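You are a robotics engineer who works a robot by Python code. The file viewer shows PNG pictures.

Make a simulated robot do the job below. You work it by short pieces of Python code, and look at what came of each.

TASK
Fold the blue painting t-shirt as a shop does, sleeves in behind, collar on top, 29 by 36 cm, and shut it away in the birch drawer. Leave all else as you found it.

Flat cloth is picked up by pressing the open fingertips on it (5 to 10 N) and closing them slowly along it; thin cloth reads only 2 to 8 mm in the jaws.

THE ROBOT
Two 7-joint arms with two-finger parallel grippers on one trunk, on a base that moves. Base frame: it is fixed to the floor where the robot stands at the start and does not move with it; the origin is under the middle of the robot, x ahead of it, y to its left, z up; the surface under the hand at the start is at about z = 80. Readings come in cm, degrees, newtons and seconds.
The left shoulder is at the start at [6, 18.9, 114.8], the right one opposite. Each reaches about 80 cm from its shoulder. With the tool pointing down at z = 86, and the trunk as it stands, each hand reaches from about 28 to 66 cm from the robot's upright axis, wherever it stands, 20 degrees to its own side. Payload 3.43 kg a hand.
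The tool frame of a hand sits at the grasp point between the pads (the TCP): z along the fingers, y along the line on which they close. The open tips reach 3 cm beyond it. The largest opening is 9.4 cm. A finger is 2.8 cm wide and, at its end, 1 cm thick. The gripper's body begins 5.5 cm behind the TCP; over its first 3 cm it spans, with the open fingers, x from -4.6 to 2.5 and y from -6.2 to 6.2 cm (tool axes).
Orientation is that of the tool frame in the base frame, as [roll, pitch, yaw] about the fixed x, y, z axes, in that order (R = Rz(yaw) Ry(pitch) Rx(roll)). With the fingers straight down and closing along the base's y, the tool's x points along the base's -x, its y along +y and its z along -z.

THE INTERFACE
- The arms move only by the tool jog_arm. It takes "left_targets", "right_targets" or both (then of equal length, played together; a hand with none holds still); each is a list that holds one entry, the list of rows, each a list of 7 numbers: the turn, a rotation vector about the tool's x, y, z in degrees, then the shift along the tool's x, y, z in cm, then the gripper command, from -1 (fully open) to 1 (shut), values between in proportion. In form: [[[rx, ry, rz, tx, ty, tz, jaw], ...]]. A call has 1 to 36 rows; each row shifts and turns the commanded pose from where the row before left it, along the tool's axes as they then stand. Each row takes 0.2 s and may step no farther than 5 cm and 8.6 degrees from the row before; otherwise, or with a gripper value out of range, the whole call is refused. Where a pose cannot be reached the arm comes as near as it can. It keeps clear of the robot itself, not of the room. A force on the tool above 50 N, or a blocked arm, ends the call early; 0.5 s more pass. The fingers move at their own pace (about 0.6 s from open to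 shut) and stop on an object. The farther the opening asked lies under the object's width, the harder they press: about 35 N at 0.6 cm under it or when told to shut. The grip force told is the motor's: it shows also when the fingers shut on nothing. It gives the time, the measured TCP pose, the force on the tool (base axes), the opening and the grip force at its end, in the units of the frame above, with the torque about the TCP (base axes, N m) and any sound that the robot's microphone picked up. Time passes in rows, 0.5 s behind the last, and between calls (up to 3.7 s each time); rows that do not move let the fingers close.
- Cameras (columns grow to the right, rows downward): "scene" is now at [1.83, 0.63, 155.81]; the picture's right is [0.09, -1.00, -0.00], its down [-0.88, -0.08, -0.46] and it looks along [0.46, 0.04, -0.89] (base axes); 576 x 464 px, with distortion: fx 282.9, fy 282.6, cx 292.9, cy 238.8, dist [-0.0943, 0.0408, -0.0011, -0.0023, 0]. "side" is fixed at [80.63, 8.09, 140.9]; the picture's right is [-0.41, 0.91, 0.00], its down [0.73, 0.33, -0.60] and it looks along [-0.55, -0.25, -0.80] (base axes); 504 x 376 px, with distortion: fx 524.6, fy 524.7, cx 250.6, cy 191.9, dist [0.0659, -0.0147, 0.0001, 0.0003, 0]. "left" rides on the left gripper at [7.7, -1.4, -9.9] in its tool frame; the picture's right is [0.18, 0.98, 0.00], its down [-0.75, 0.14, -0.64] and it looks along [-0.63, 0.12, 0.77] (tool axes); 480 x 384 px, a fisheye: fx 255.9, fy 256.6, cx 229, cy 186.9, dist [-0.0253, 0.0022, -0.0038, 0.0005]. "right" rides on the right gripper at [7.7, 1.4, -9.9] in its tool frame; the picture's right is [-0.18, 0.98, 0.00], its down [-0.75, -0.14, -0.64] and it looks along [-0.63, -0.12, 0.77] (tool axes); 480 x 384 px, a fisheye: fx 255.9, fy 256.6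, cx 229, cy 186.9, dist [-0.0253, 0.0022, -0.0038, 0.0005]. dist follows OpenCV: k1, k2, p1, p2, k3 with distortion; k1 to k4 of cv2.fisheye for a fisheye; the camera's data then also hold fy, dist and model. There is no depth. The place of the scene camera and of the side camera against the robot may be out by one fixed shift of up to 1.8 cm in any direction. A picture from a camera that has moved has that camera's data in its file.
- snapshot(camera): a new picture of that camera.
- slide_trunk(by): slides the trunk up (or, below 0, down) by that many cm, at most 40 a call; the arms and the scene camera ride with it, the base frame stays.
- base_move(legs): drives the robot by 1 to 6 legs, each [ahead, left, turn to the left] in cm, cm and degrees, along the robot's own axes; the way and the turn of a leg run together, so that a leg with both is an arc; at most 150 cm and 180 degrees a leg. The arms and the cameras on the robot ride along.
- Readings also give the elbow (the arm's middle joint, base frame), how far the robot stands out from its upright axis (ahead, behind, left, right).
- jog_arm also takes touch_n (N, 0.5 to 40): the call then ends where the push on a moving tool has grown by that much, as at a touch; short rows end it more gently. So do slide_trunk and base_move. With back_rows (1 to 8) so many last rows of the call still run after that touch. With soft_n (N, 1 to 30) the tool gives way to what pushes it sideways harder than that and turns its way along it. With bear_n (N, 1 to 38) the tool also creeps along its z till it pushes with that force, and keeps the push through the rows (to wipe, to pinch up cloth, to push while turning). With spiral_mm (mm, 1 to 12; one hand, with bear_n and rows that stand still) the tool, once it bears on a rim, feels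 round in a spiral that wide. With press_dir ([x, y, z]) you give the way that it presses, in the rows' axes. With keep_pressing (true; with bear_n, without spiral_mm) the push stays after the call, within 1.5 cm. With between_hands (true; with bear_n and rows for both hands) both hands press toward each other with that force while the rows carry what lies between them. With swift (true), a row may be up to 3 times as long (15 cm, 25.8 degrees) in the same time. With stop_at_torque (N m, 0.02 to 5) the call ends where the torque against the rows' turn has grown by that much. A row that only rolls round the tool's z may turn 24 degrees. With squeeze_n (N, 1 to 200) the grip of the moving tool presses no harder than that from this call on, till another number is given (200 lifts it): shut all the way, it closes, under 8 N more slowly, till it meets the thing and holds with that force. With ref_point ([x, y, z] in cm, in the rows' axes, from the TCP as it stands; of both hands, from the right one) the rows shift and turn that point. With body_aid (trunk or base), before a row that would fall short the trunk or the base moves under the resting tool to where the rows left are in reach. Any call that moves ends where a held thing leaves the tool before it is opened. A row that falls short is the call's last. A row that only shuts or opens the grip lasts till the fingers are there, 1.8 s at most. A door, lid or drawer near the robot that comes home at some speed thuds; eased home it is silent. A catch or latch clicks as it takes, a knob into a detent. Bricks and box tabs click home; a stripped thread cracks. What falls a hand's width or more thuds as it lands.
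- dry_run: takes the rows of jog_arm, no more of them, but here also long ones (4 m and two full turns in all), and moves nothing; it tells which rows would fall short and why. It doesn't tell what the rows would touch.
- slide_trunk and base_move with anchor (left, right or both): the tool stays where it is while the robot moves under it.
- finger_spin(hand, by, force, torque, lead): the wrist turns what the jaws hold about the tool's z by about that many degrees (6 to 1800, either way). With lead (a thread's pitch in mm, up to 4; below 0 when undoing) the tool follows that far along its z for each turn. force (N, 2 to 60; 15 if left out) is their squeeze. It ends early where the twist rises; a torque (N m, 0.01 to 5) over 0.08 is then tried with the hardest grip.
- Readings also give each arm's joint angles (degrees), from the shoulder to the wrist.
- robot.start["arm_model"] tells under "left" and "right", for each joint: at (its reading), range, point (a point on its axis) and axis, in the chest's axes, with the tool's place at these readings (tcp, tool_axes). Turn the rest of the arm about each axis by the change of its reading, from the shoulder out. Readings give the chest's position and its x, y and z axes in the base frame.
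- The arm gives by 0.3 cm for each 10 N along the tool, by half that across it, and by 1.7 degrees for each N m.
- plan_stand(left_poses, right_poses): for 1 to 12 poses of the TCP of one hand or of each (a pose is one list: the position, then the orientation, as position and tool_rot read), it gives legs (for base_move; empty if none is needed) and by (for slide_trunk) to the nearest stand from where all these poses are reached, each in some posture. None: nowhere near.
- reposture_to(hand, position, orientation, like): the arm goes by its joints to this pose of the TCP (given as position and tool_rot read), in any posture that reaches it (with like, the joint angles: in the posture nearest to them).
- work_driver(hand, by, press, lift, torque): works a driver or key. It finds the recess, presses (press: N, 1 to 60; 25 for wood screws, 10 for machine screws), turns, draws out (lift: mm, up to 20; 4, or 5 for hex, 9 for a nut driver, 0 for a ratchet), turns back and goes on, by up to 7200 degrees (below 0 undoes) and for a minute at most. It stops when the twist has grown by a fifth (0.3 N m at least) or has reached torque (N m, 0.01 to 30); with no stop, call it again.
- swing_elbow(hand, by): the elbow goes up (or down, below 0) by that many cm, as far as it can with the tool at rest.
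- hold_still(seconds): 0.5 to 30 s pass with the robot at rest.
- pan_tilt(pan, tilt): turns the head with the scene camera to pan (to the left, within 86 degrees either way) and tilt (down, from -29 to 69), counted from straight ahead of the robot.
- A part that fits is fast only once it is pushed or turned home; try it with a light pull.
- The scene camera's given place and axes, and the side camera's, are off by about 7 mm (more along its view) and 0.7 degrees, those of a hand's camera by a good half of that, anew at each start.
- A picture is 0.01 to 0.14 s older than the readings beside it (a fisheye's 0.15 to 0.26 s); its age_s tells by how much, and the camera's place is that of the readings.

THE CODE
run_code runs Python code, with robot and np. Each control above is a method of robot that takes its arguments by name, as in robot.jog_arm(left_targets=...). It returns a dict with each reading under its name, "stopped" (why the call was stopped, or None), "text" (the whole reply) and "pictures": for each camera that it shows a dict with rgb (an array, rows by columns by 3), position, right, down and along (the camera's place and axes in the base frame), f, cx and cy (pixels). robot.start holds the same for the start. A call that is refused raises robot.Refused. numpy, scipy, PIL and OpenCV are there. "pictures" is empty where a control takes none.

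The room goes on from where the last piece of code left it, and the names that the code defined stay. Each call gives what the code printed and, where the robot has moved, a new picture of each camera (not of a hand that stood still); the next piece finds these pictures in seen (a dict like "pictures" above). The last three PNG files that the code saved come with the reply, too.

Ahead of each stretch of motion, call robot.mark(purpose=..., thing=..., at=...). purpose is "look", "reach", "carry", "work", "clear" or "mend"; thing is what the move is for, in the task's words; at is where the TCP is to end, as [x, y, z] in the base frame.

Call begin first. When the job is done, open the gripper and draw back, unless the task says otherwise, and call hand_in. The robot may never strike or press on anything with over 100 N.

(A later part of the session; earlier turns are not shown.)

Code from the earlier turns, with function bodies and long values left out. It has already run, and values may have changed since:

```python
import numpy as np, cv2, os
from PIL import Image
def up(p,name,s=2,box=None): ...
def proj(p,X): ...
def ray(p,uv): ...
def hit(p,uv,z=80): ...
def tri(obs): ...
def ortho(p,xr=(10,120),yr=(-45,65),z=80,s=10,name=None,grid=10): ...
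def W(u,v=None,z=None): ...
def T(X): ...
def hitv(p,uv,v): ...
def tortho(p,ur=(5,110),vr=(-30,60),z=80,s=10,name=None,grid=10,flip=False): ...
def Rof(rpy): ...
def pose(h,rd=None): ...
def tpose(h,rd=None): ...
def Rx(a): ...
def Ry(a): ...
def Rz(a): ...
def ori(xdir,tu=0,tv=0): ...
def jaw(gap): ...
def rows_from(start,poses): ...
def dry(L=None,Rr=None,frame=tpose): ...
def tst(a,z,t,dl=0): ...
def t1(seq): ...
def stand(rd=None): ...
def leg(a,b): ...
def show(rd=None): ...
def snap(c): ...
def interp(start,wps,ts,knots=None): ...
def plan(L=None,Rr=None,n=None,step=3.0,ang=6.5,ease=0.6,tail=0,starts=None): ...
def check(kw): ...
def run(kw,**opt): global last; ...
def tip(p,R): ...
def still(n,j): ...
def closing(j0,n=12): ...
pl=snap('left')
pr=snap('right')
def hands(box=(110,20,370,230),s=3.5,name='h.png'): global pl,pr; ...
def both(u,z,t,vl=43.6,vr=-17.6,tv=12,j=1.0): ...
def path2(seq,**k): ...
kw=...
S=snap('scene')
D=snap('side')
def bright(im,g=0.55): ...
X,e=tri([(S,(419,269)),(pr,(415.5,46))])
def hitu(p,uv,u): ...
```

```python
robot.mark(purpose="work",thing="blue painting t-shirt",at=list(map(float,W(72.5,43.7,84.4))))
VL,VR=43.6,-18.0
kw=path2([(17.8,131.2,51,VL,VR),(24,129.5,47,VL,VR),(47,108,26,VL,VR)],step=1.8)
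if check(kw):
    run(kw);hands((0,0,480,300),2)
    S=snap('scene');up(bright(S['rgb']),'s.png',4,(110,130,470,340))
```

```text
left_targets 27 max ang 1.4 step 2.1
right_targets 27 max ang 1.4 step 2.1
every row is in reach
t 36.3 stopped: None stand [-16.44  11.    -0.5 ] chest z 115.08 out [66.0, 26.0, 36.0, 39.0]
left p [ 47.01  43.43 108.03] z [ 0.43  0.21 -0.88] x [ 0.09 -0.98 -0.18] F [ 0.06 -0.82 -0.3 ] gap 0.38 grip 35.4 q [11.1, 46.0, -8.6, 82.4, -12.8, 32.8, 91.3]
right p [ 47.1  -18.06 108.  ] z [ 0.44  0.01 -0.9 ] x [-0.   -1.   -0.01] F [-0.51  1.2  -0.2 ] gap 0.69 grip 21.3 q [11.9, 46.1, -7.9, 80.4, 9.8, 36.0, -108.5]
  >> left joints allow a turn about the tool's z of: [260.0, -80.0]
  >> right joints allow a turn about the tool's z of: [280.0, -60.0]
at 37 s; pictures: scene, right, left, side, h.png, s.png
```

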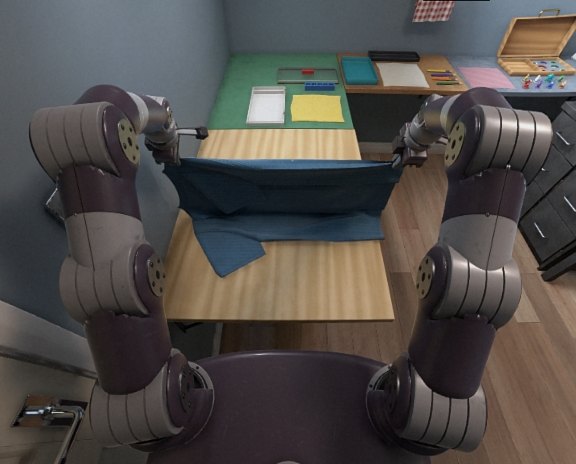

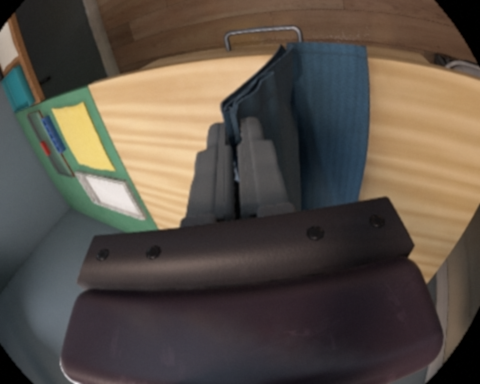

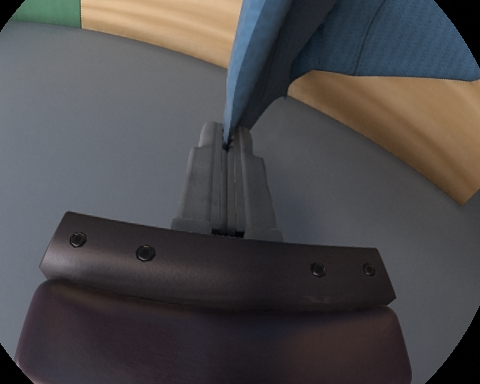

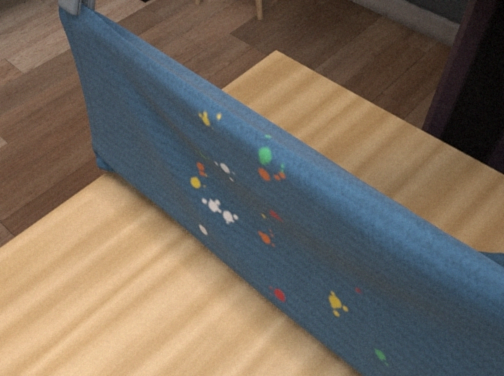

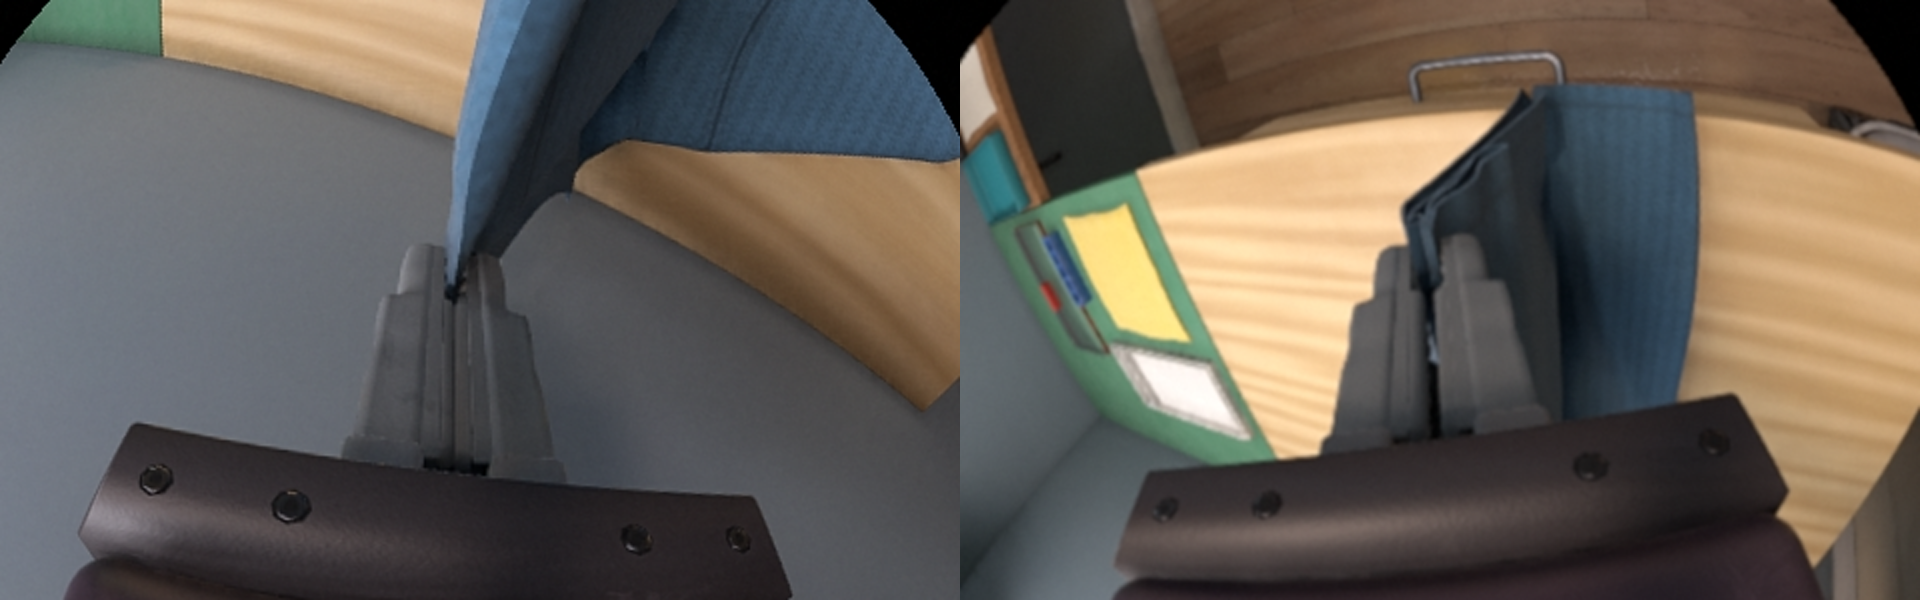

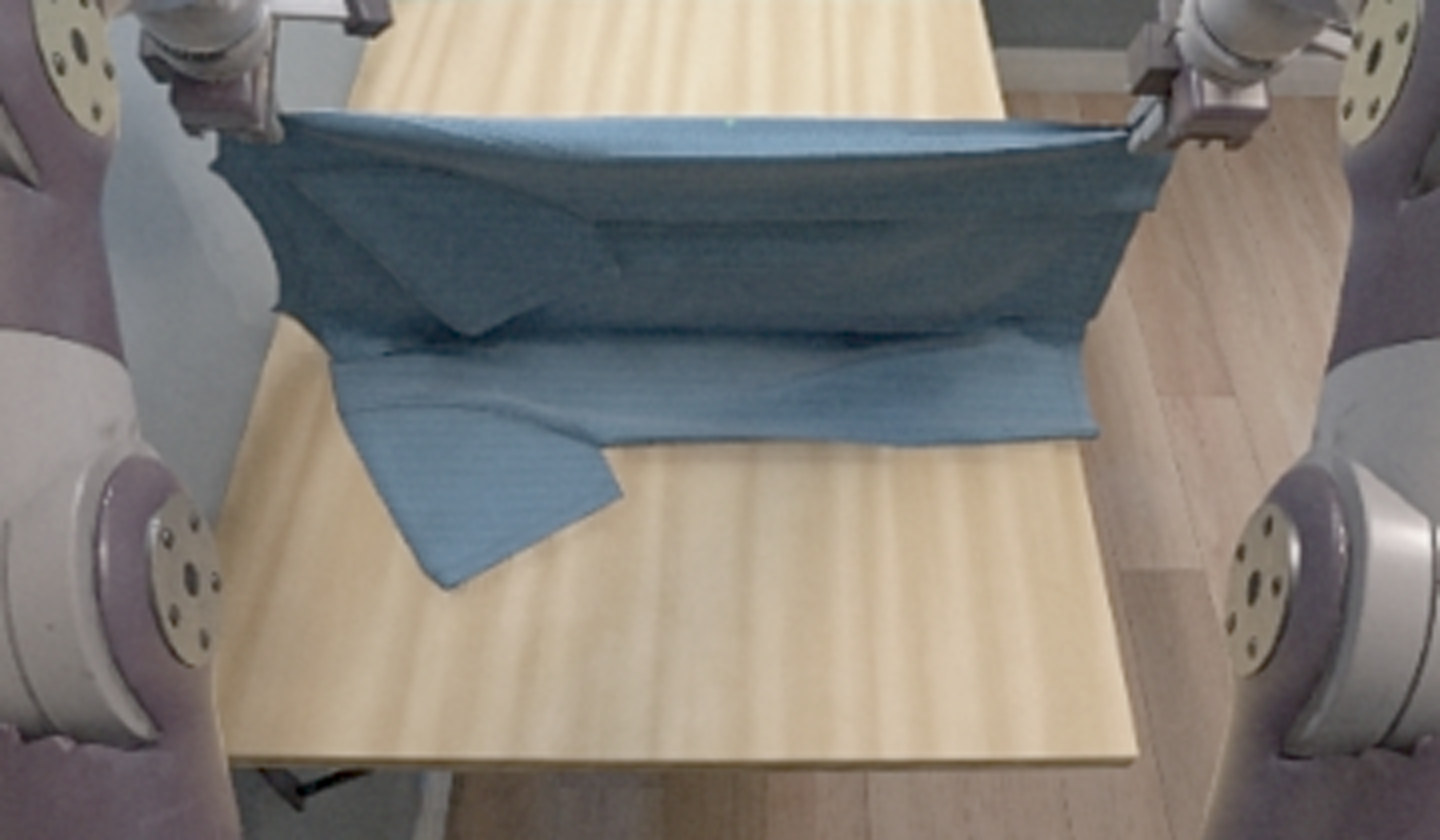

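```python
print(T(hit(S,[(221.5,276.5),(265,253.5),(261,240.5),(330,240.5),(384,238.5)],80.3)))
last=robot.base_move(legs=[leg(stand(),(8.5,11,0))],anchor='both');show()
S=snap('scene');up(bright(S['rgb']),'s.png',2.5);hands((0,0,480,300),2)
```

```text
[[ 26.31  32.67  80.3 ]
 [ 34.52  19.79  80.3 ]
 [ 39.58  21.36  80.3 ]
 [ 39.43  -1.42  80.3 ]
 [ 40.11 -19.7   80.3 ]]
t 42.9 stopped: None stand [ 8.68 11.32  0.1 ] chest z 115.06 out [41.0, 25.0, 35.0, 40.0]
left p [ 47.16  43.38 108.05] z [ 0.43  0.2  -0.88] x [ 0.09 -0.98 -0.18] F [ 0.09 -0.92 -0.3 ] gap 0.38 grip 35.5 q [20.9, 4.7, 3.0, 136.9, -16.0, 7.3, 87.3]
right p [ 47.07 -18.13 108.03] z [ 0.44  0.   -0.9 ] x [-0.01 -1.   -0.01] F [-0.69  1.77 -0.4 ] gap 0.69 grip 20.8 q [24.3, 0.8, 9.7, 132.3, 38.7, 16.9, -149.1]
at 44 s; pictures: scene, side, s.png, h.png
```

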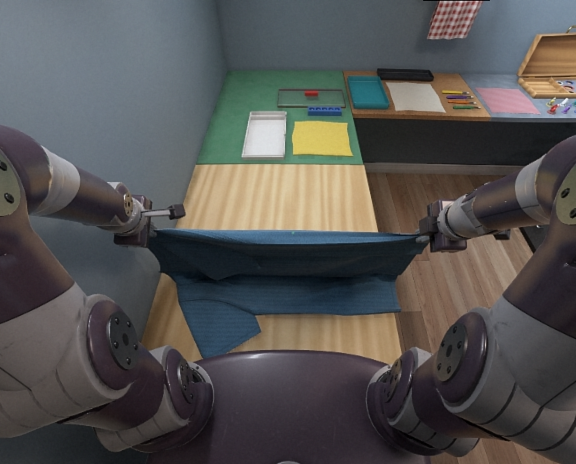

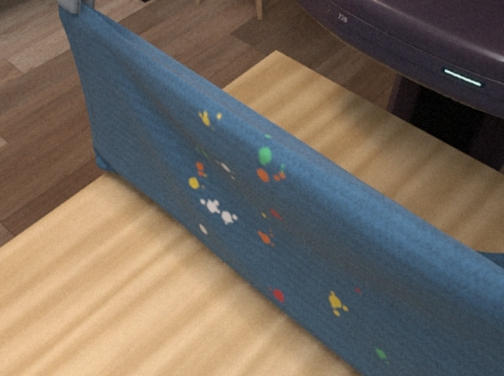

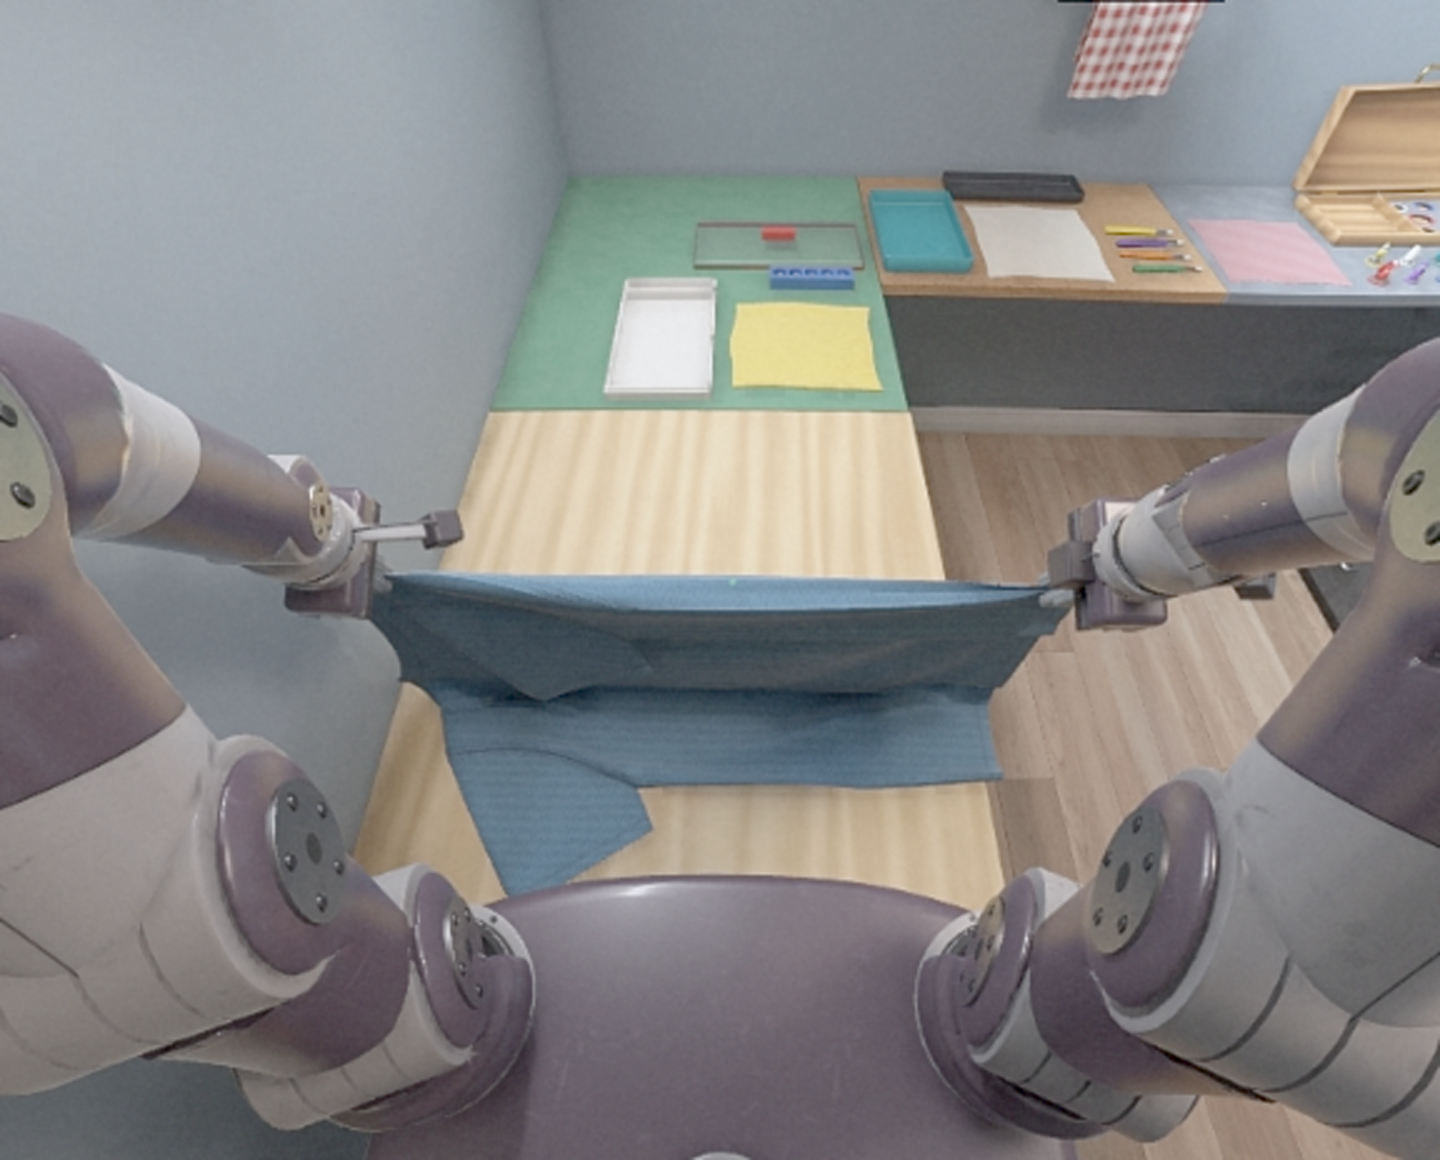

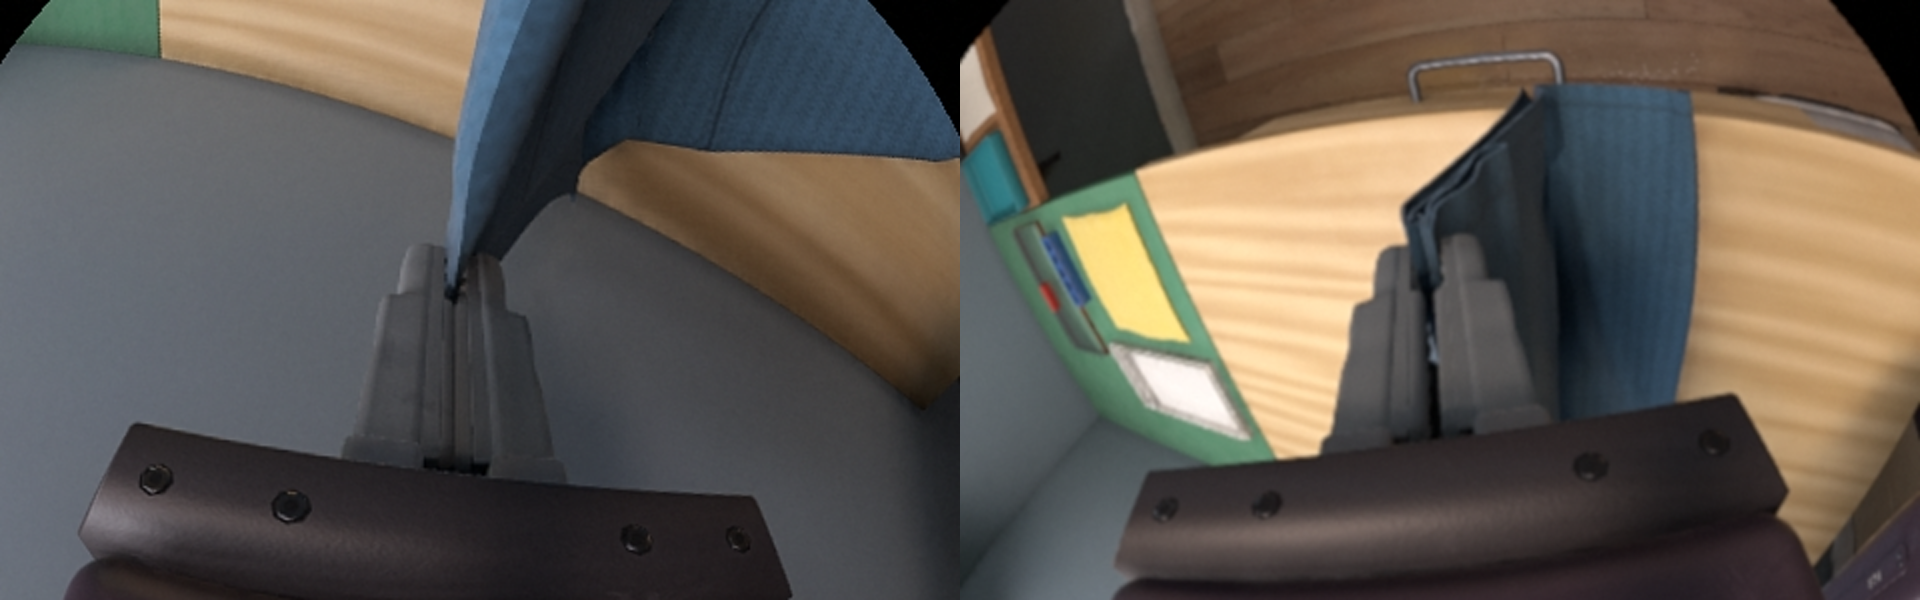

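```python
for end in [(77.3,84.6,17),(77.0,84.6,19),(76.5,84.6,20)]:
    kw=path2([(63.5,96.5,21,VL,VR),(74,87,18,VL,VR),(*end,VL,VR)],step=2.0)
    if check(kw):
        run(kw);hands((0,0,480,300),2)
        S=snap('scene');tortho(S,(15,105),name='o1.png');break
```

```text
left_targets 23 max ang 0.6 step 2.2
right_targets 23 max ang 0.5 step 2.3
every row is in reach
t 49.4 stopped: None stand [ 8.68 11.33  0.1 ] chest z 115.07 out [72.0, 25.0, 35.0, 40.0]
left p [77.39 43.58 84.57] z [ 0.29  0.21 -0.93] x [ 0.06 -0.98 -0.2 ] F [-0.1  -0.66  0.1 ] gap 0.38 grip 35.4 q [9.1, 88.1, -5.6, 37.1, -13.9, 42.1, 91.5]
right p [ 77.33 -17.99  84.56] z [ 0.3   0.   -0.95] x [ 0. -1. -0.] F [-0.35  1.04  0.1 ] gap 0.67 grip 20.6 q [10.6, 88.6, -8.9, 40.3, 4.8, 42.8, -103.6]
  >> left joints allow a turn about the tool's z of: [260.0, -80.0]
  >> right joints allow a turn about the tool's z of: [270.0, -70.0]
at 50 s; pictures: scene, right, left, side, h.png, o1.png
```

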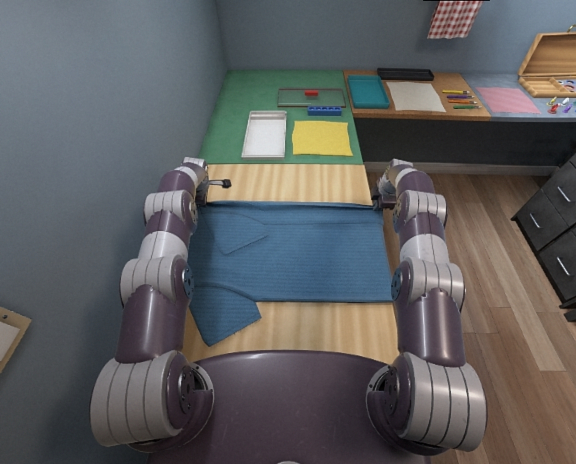

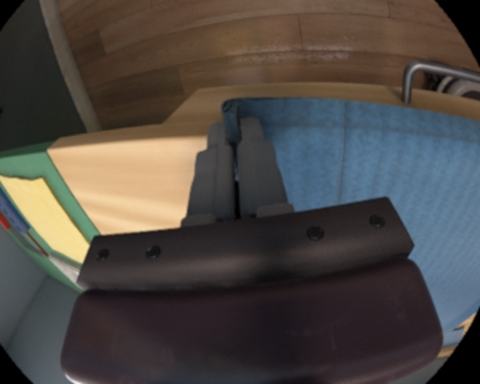

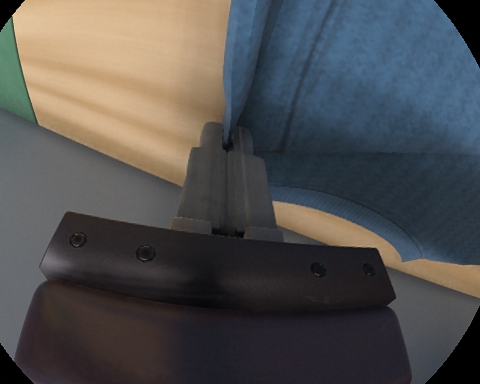

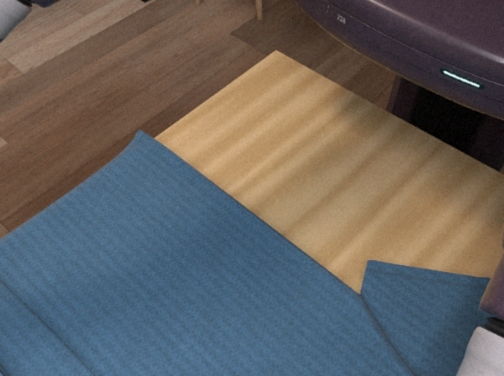

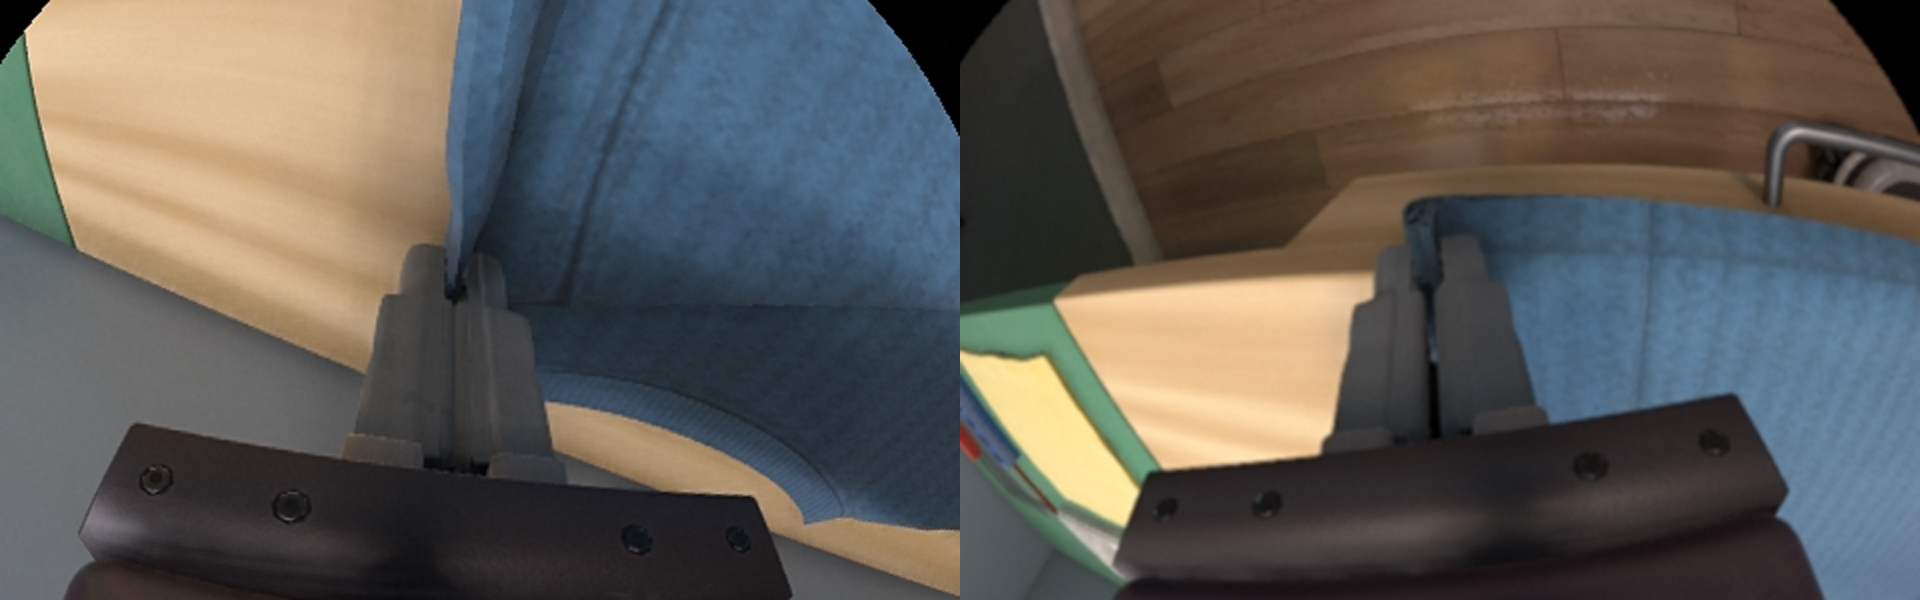

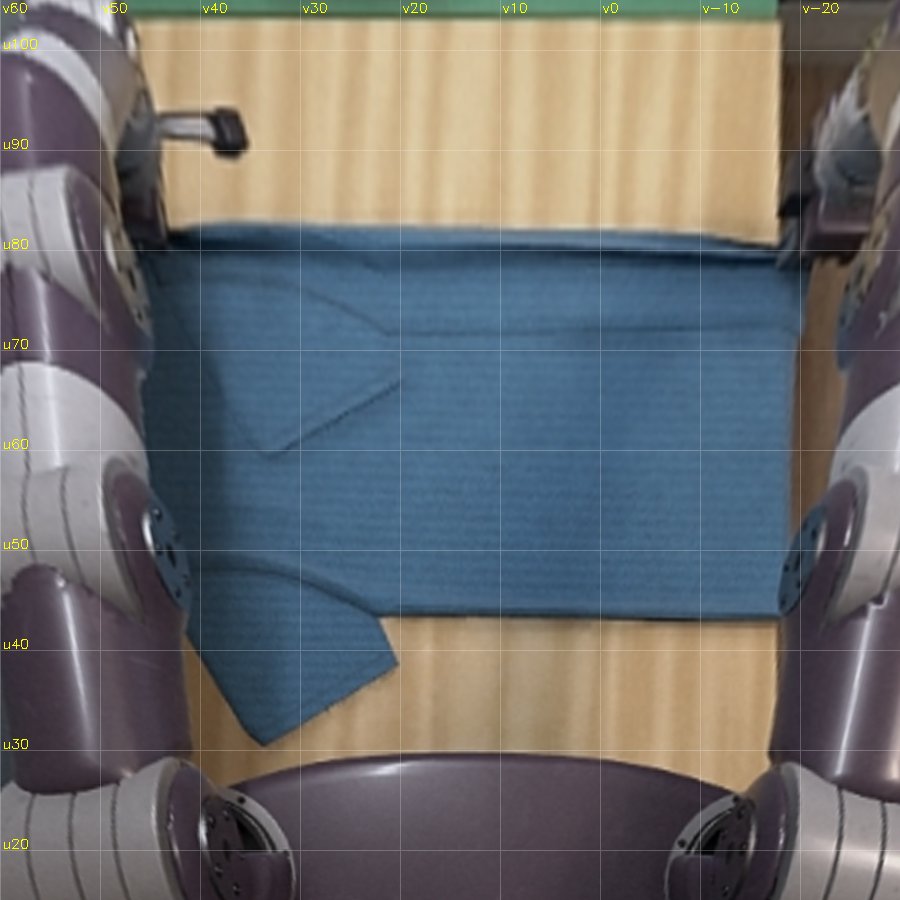

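```python
robot.mark(purpose="clear",thing="blue painting t-shirt",at=list(map(float,W(70,42,95))))
g4=jaw(4.2)
kw=path2([(77.8,84.9,18,VL,VR,12,jaw(3.6)),(77.2,89.5,19,VL-.3,VR,12,g4),(68,96,12,41,VR,9,g4)],step=2.0)
if check(kw):
    run(kw);hands((0,0,480,300),2)
    S=snap('scene');tortho(S,(15,105),name='o1.png')
```

```text
left_targets 12 max ang 1.4 step 2.4
right_targets 12 max ang 1.3 step 2.4
every row is in reach
t 53.0 stopped: None stand [ 8.68 11.33  0.1 ] chest z 115.07 out [63.0, 25.0, 33.0, 40.0]
left p [67.87 41.01 96.11] z [ 0.2   0.16 -0.97] x [ 0.03 -0.99 -0.15] F [-0.03  0.09  0.3 ] gap 4.18 grip 0.1 q [8.9, 50.0, 4.9, 77.0, -12.0, 35.8, 91.2]
right p [ 67.98 -18.    96.1 ] z [ 0.2  -0.   -0.98] x [ 0. -1.  0.] F [0.03 0.54 0.1 ] gap 4.18 grip 0.0 q [12.0, 53.1, -0.9, 79.3, 3.8, 36.8, -104.8]
  >> left joints allow a turn about the tool's z of: [260.0, -80.0]
  >> right joints allow a turn about the tool's z of: [270.0, -60.0]
at 53 s; pictures: scene, right, left, side, h.png, o1.png
```

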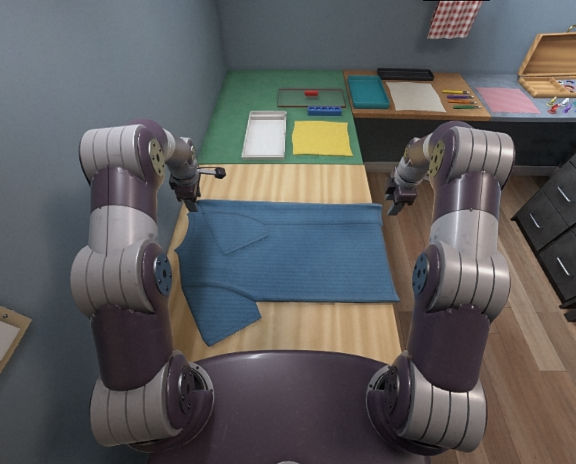

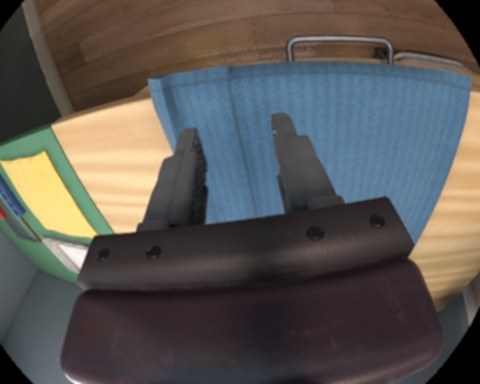

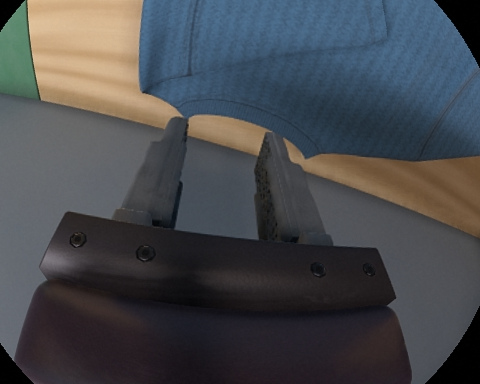

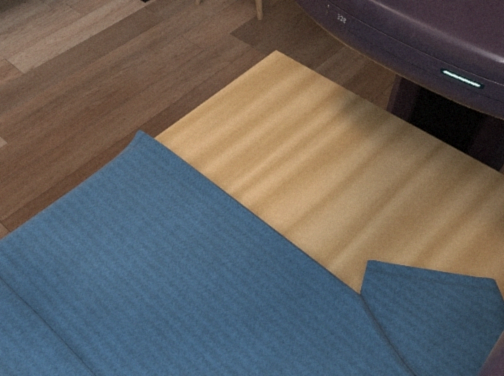

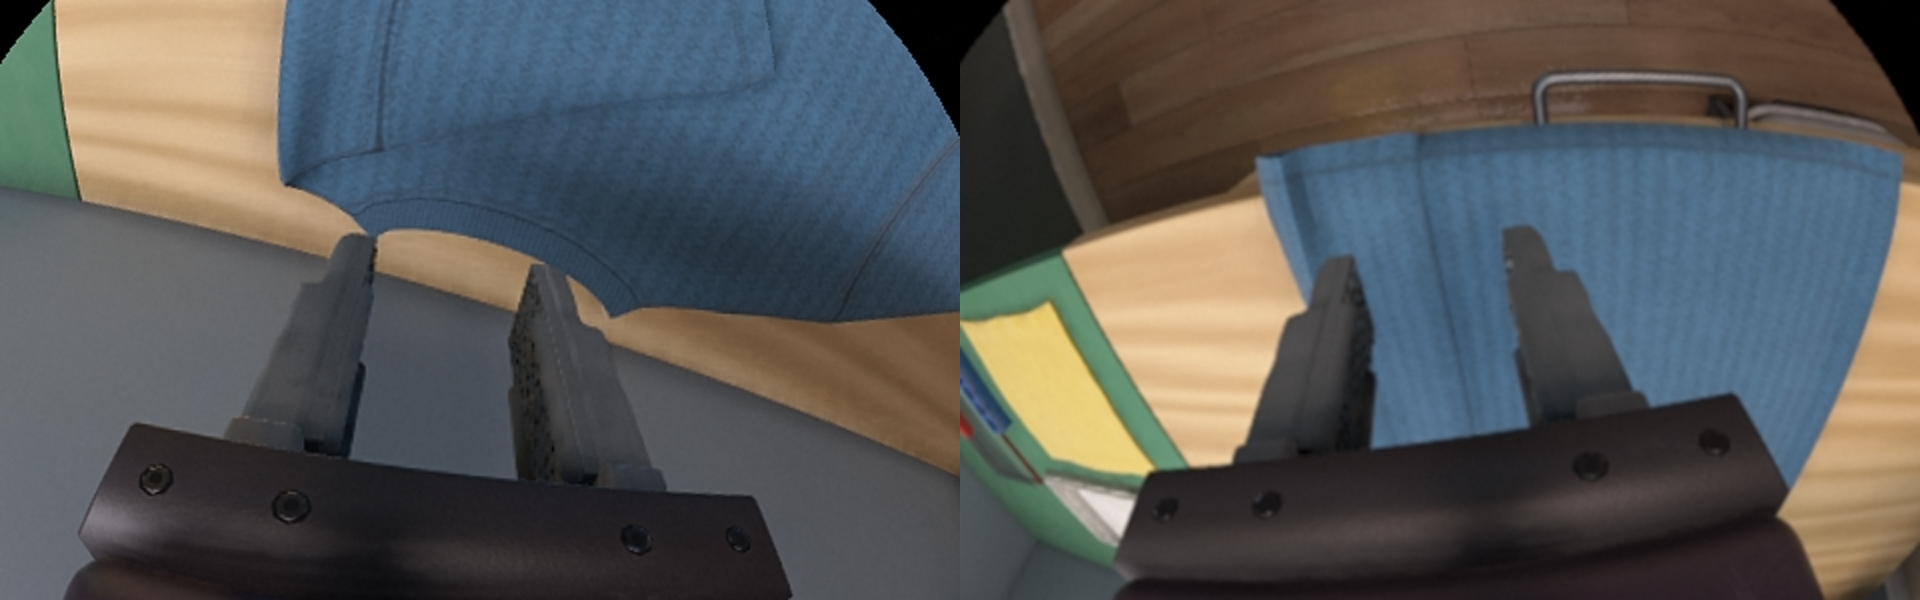

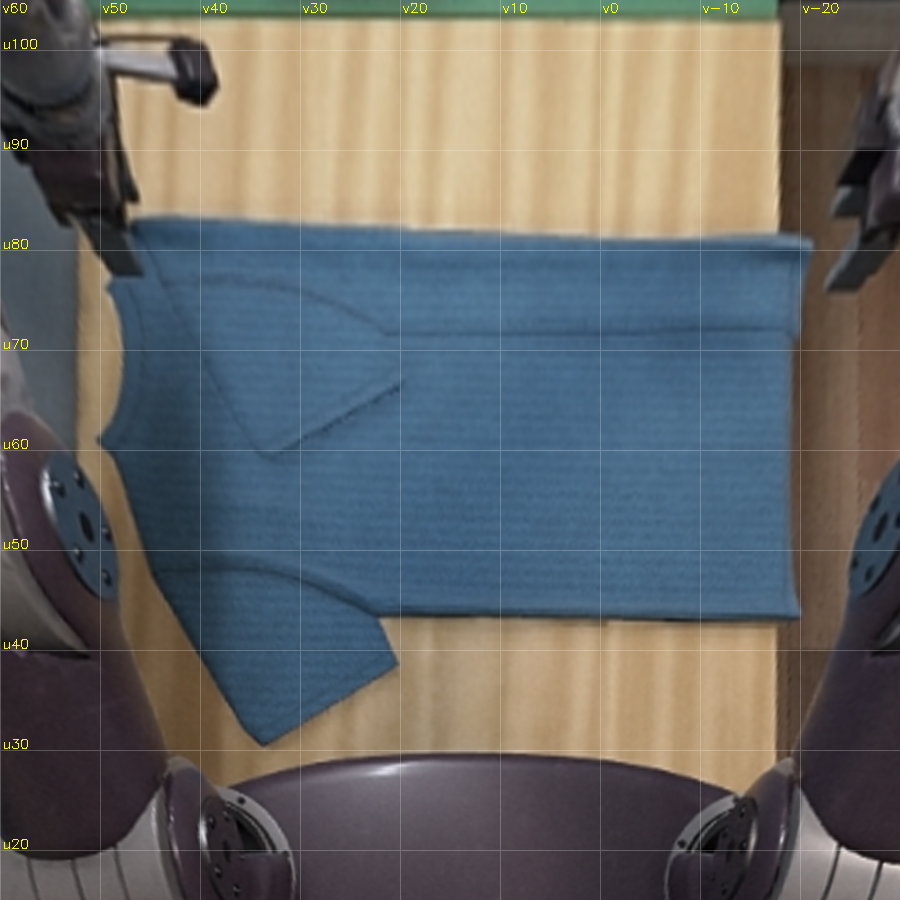

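```python
up(pr,'r.png',7,(120,40,320,170))
a=tortho(pl,(40,90),(25,55),z=80.6,s=18,grid=5);b=tortho(pr,(40,90),(-27,3),z=80.6,s=18,grid=5)
Image.fromarray(np.hstack([a,b])).save('o1.png')
D=snap('side');tortho(D,(25,80),(-25,45),z=80.4,s=14,grid=5,name='o2.png')
```

```text
at 53 s; pictures: r.png, o1.png, o2.png
```

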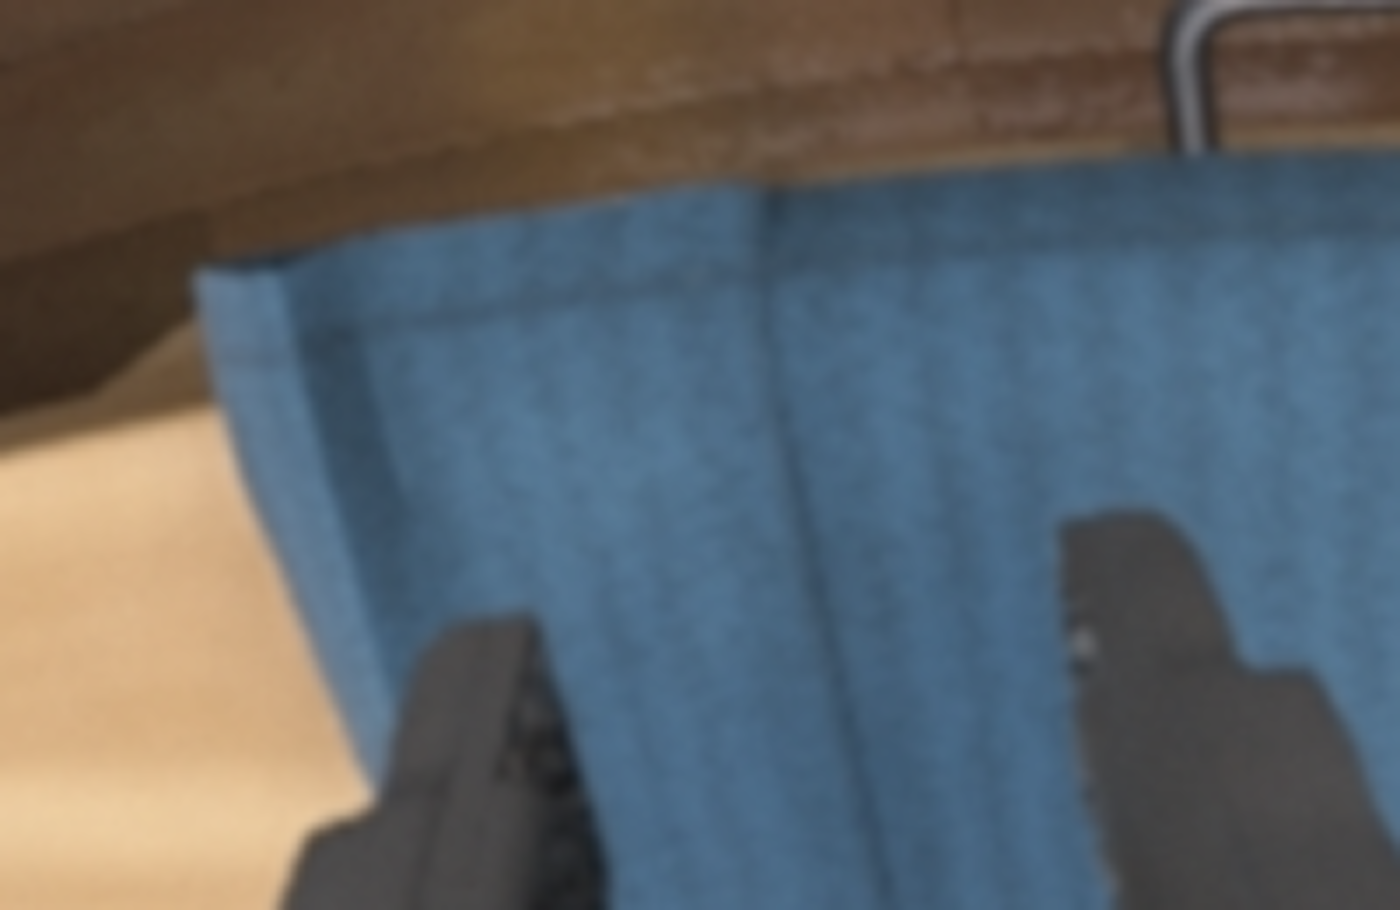

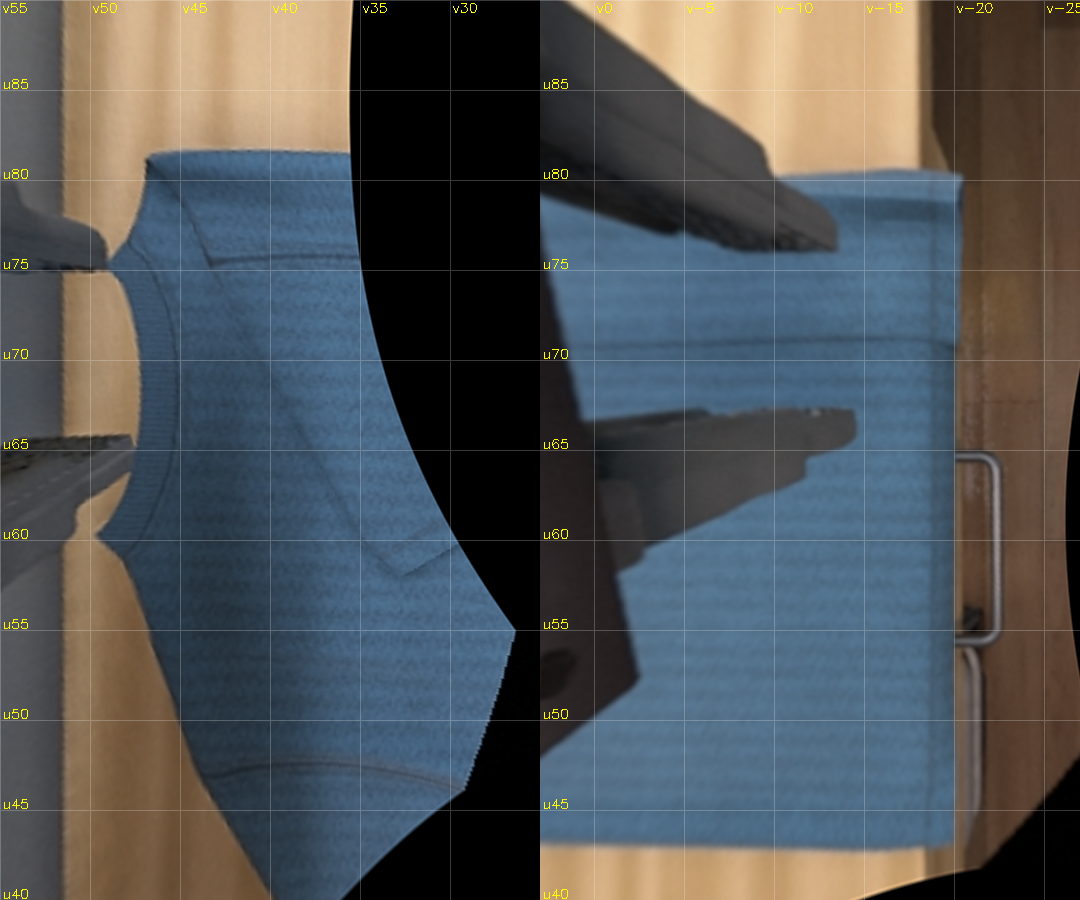

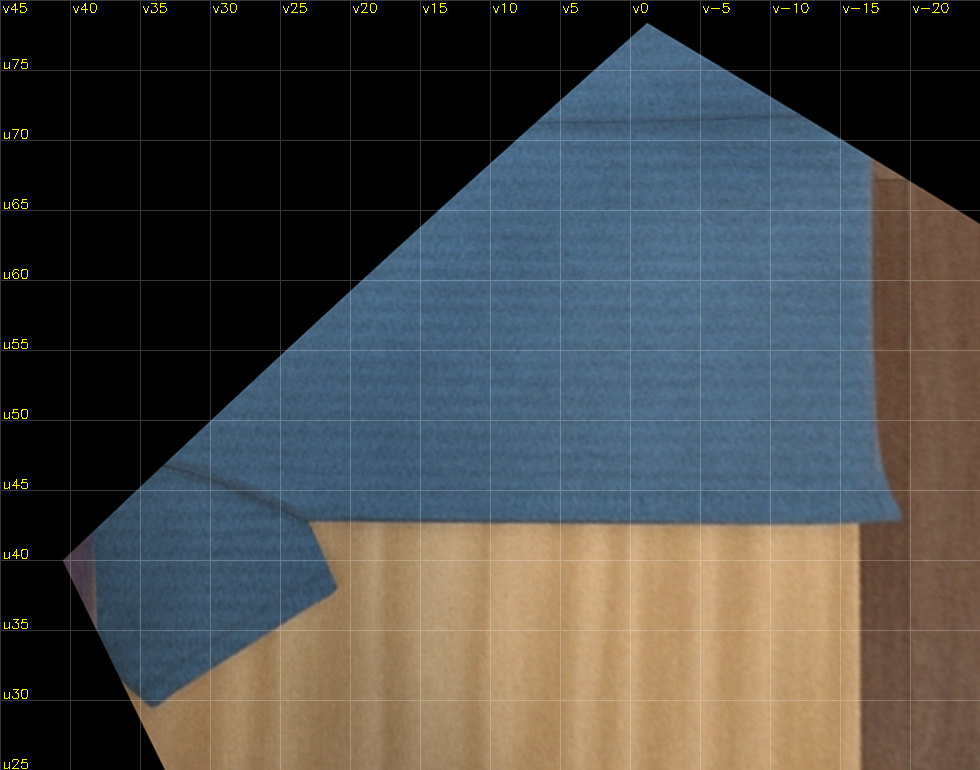

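```python
robot.mark(purpose="reach",thing="blue painting t-shirt, near sleeve and hem corner",at=list(map(float,W(32.9,32.6,83.3))))
oL2=ori(-90,0,0);oR2=ori(-90,4,0)
gL=jaw(4.2);gR=jaw(3.5)
kw=plan([((48,36,94),ori(-90,5,4),gL),(tip((32.9,32.6,84),oL2),oL2,gL)],[((55,-17,94),ori(-90,8,0),gR),(tip((44.1,-16.2,84),oR2),oR2,gR)],step=3)
# reach test of the whole fold
dry([(tip((32.9,32.6,84),oL2),oL2,gL),(tip((32.9,32.6,80),oL2),oL2,gL),((52,32.6,96),oL2,1),((68.6,32.6,85),oL2,1)],
    [(tip((44.1,-16.2,84),oR2),oR2,gR),(tip((44.1,-16.2,80),oR2),oR2,gR),((52,-16.2,88),oL2,1),((58,-16.2,84.5),ori(-90,-15,0),1)])
if check(kw):
    run(kw)
    hands((0,0,480,300),2)
    a=tortho(pl,(20,55),(20,50),z=80.4,s=22,grid=5);b=tortho(pr,(30,65),(-27,3),z=80.4,s=22,grid=5)
    Image.fromarray(np.hstack([a,b])).save('o1.png')
```

```text
every row is in reach
left_targets 15 max ang 1.4 step 3.3
right_targets 15 max ang 0.8 step 2.3
every row is in reach
t 56.6 stopped: None stand [ 8.68 11.33  0.1 ] chest z 115.43 out [40.0, 25.0, 26.0, 38.0]
left p [32.92 32.74 86.92] z [ 0.   -0.01 -1.  ] x [-0.   -1.    0.01] F [0.19 0.06 0.4 ] gap 4.18 grip 0.0 q [8.3, -3.2, 69.4, 114.1, -28.9, -0.6, 110.2]
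right p [ 43.92 -16.07  87.04] z [ 0.07  0.   -1.  ] x [-0. -1. -0.] F [ 0.03  0.22 -0.1 ] gap 3.57 grip 0.0 q [17.1, 26.0, 36.3, 111.5, 26.7, 2.7, -133.3]
  >> left joints allow a turn about the tool's z of: [50.0, -240.0]
  >> right joints allow a turn about the tool's z of: [360.0, -60.0]
at 57 s; pictures: scene, right, left, side, h.png, o1.png
```

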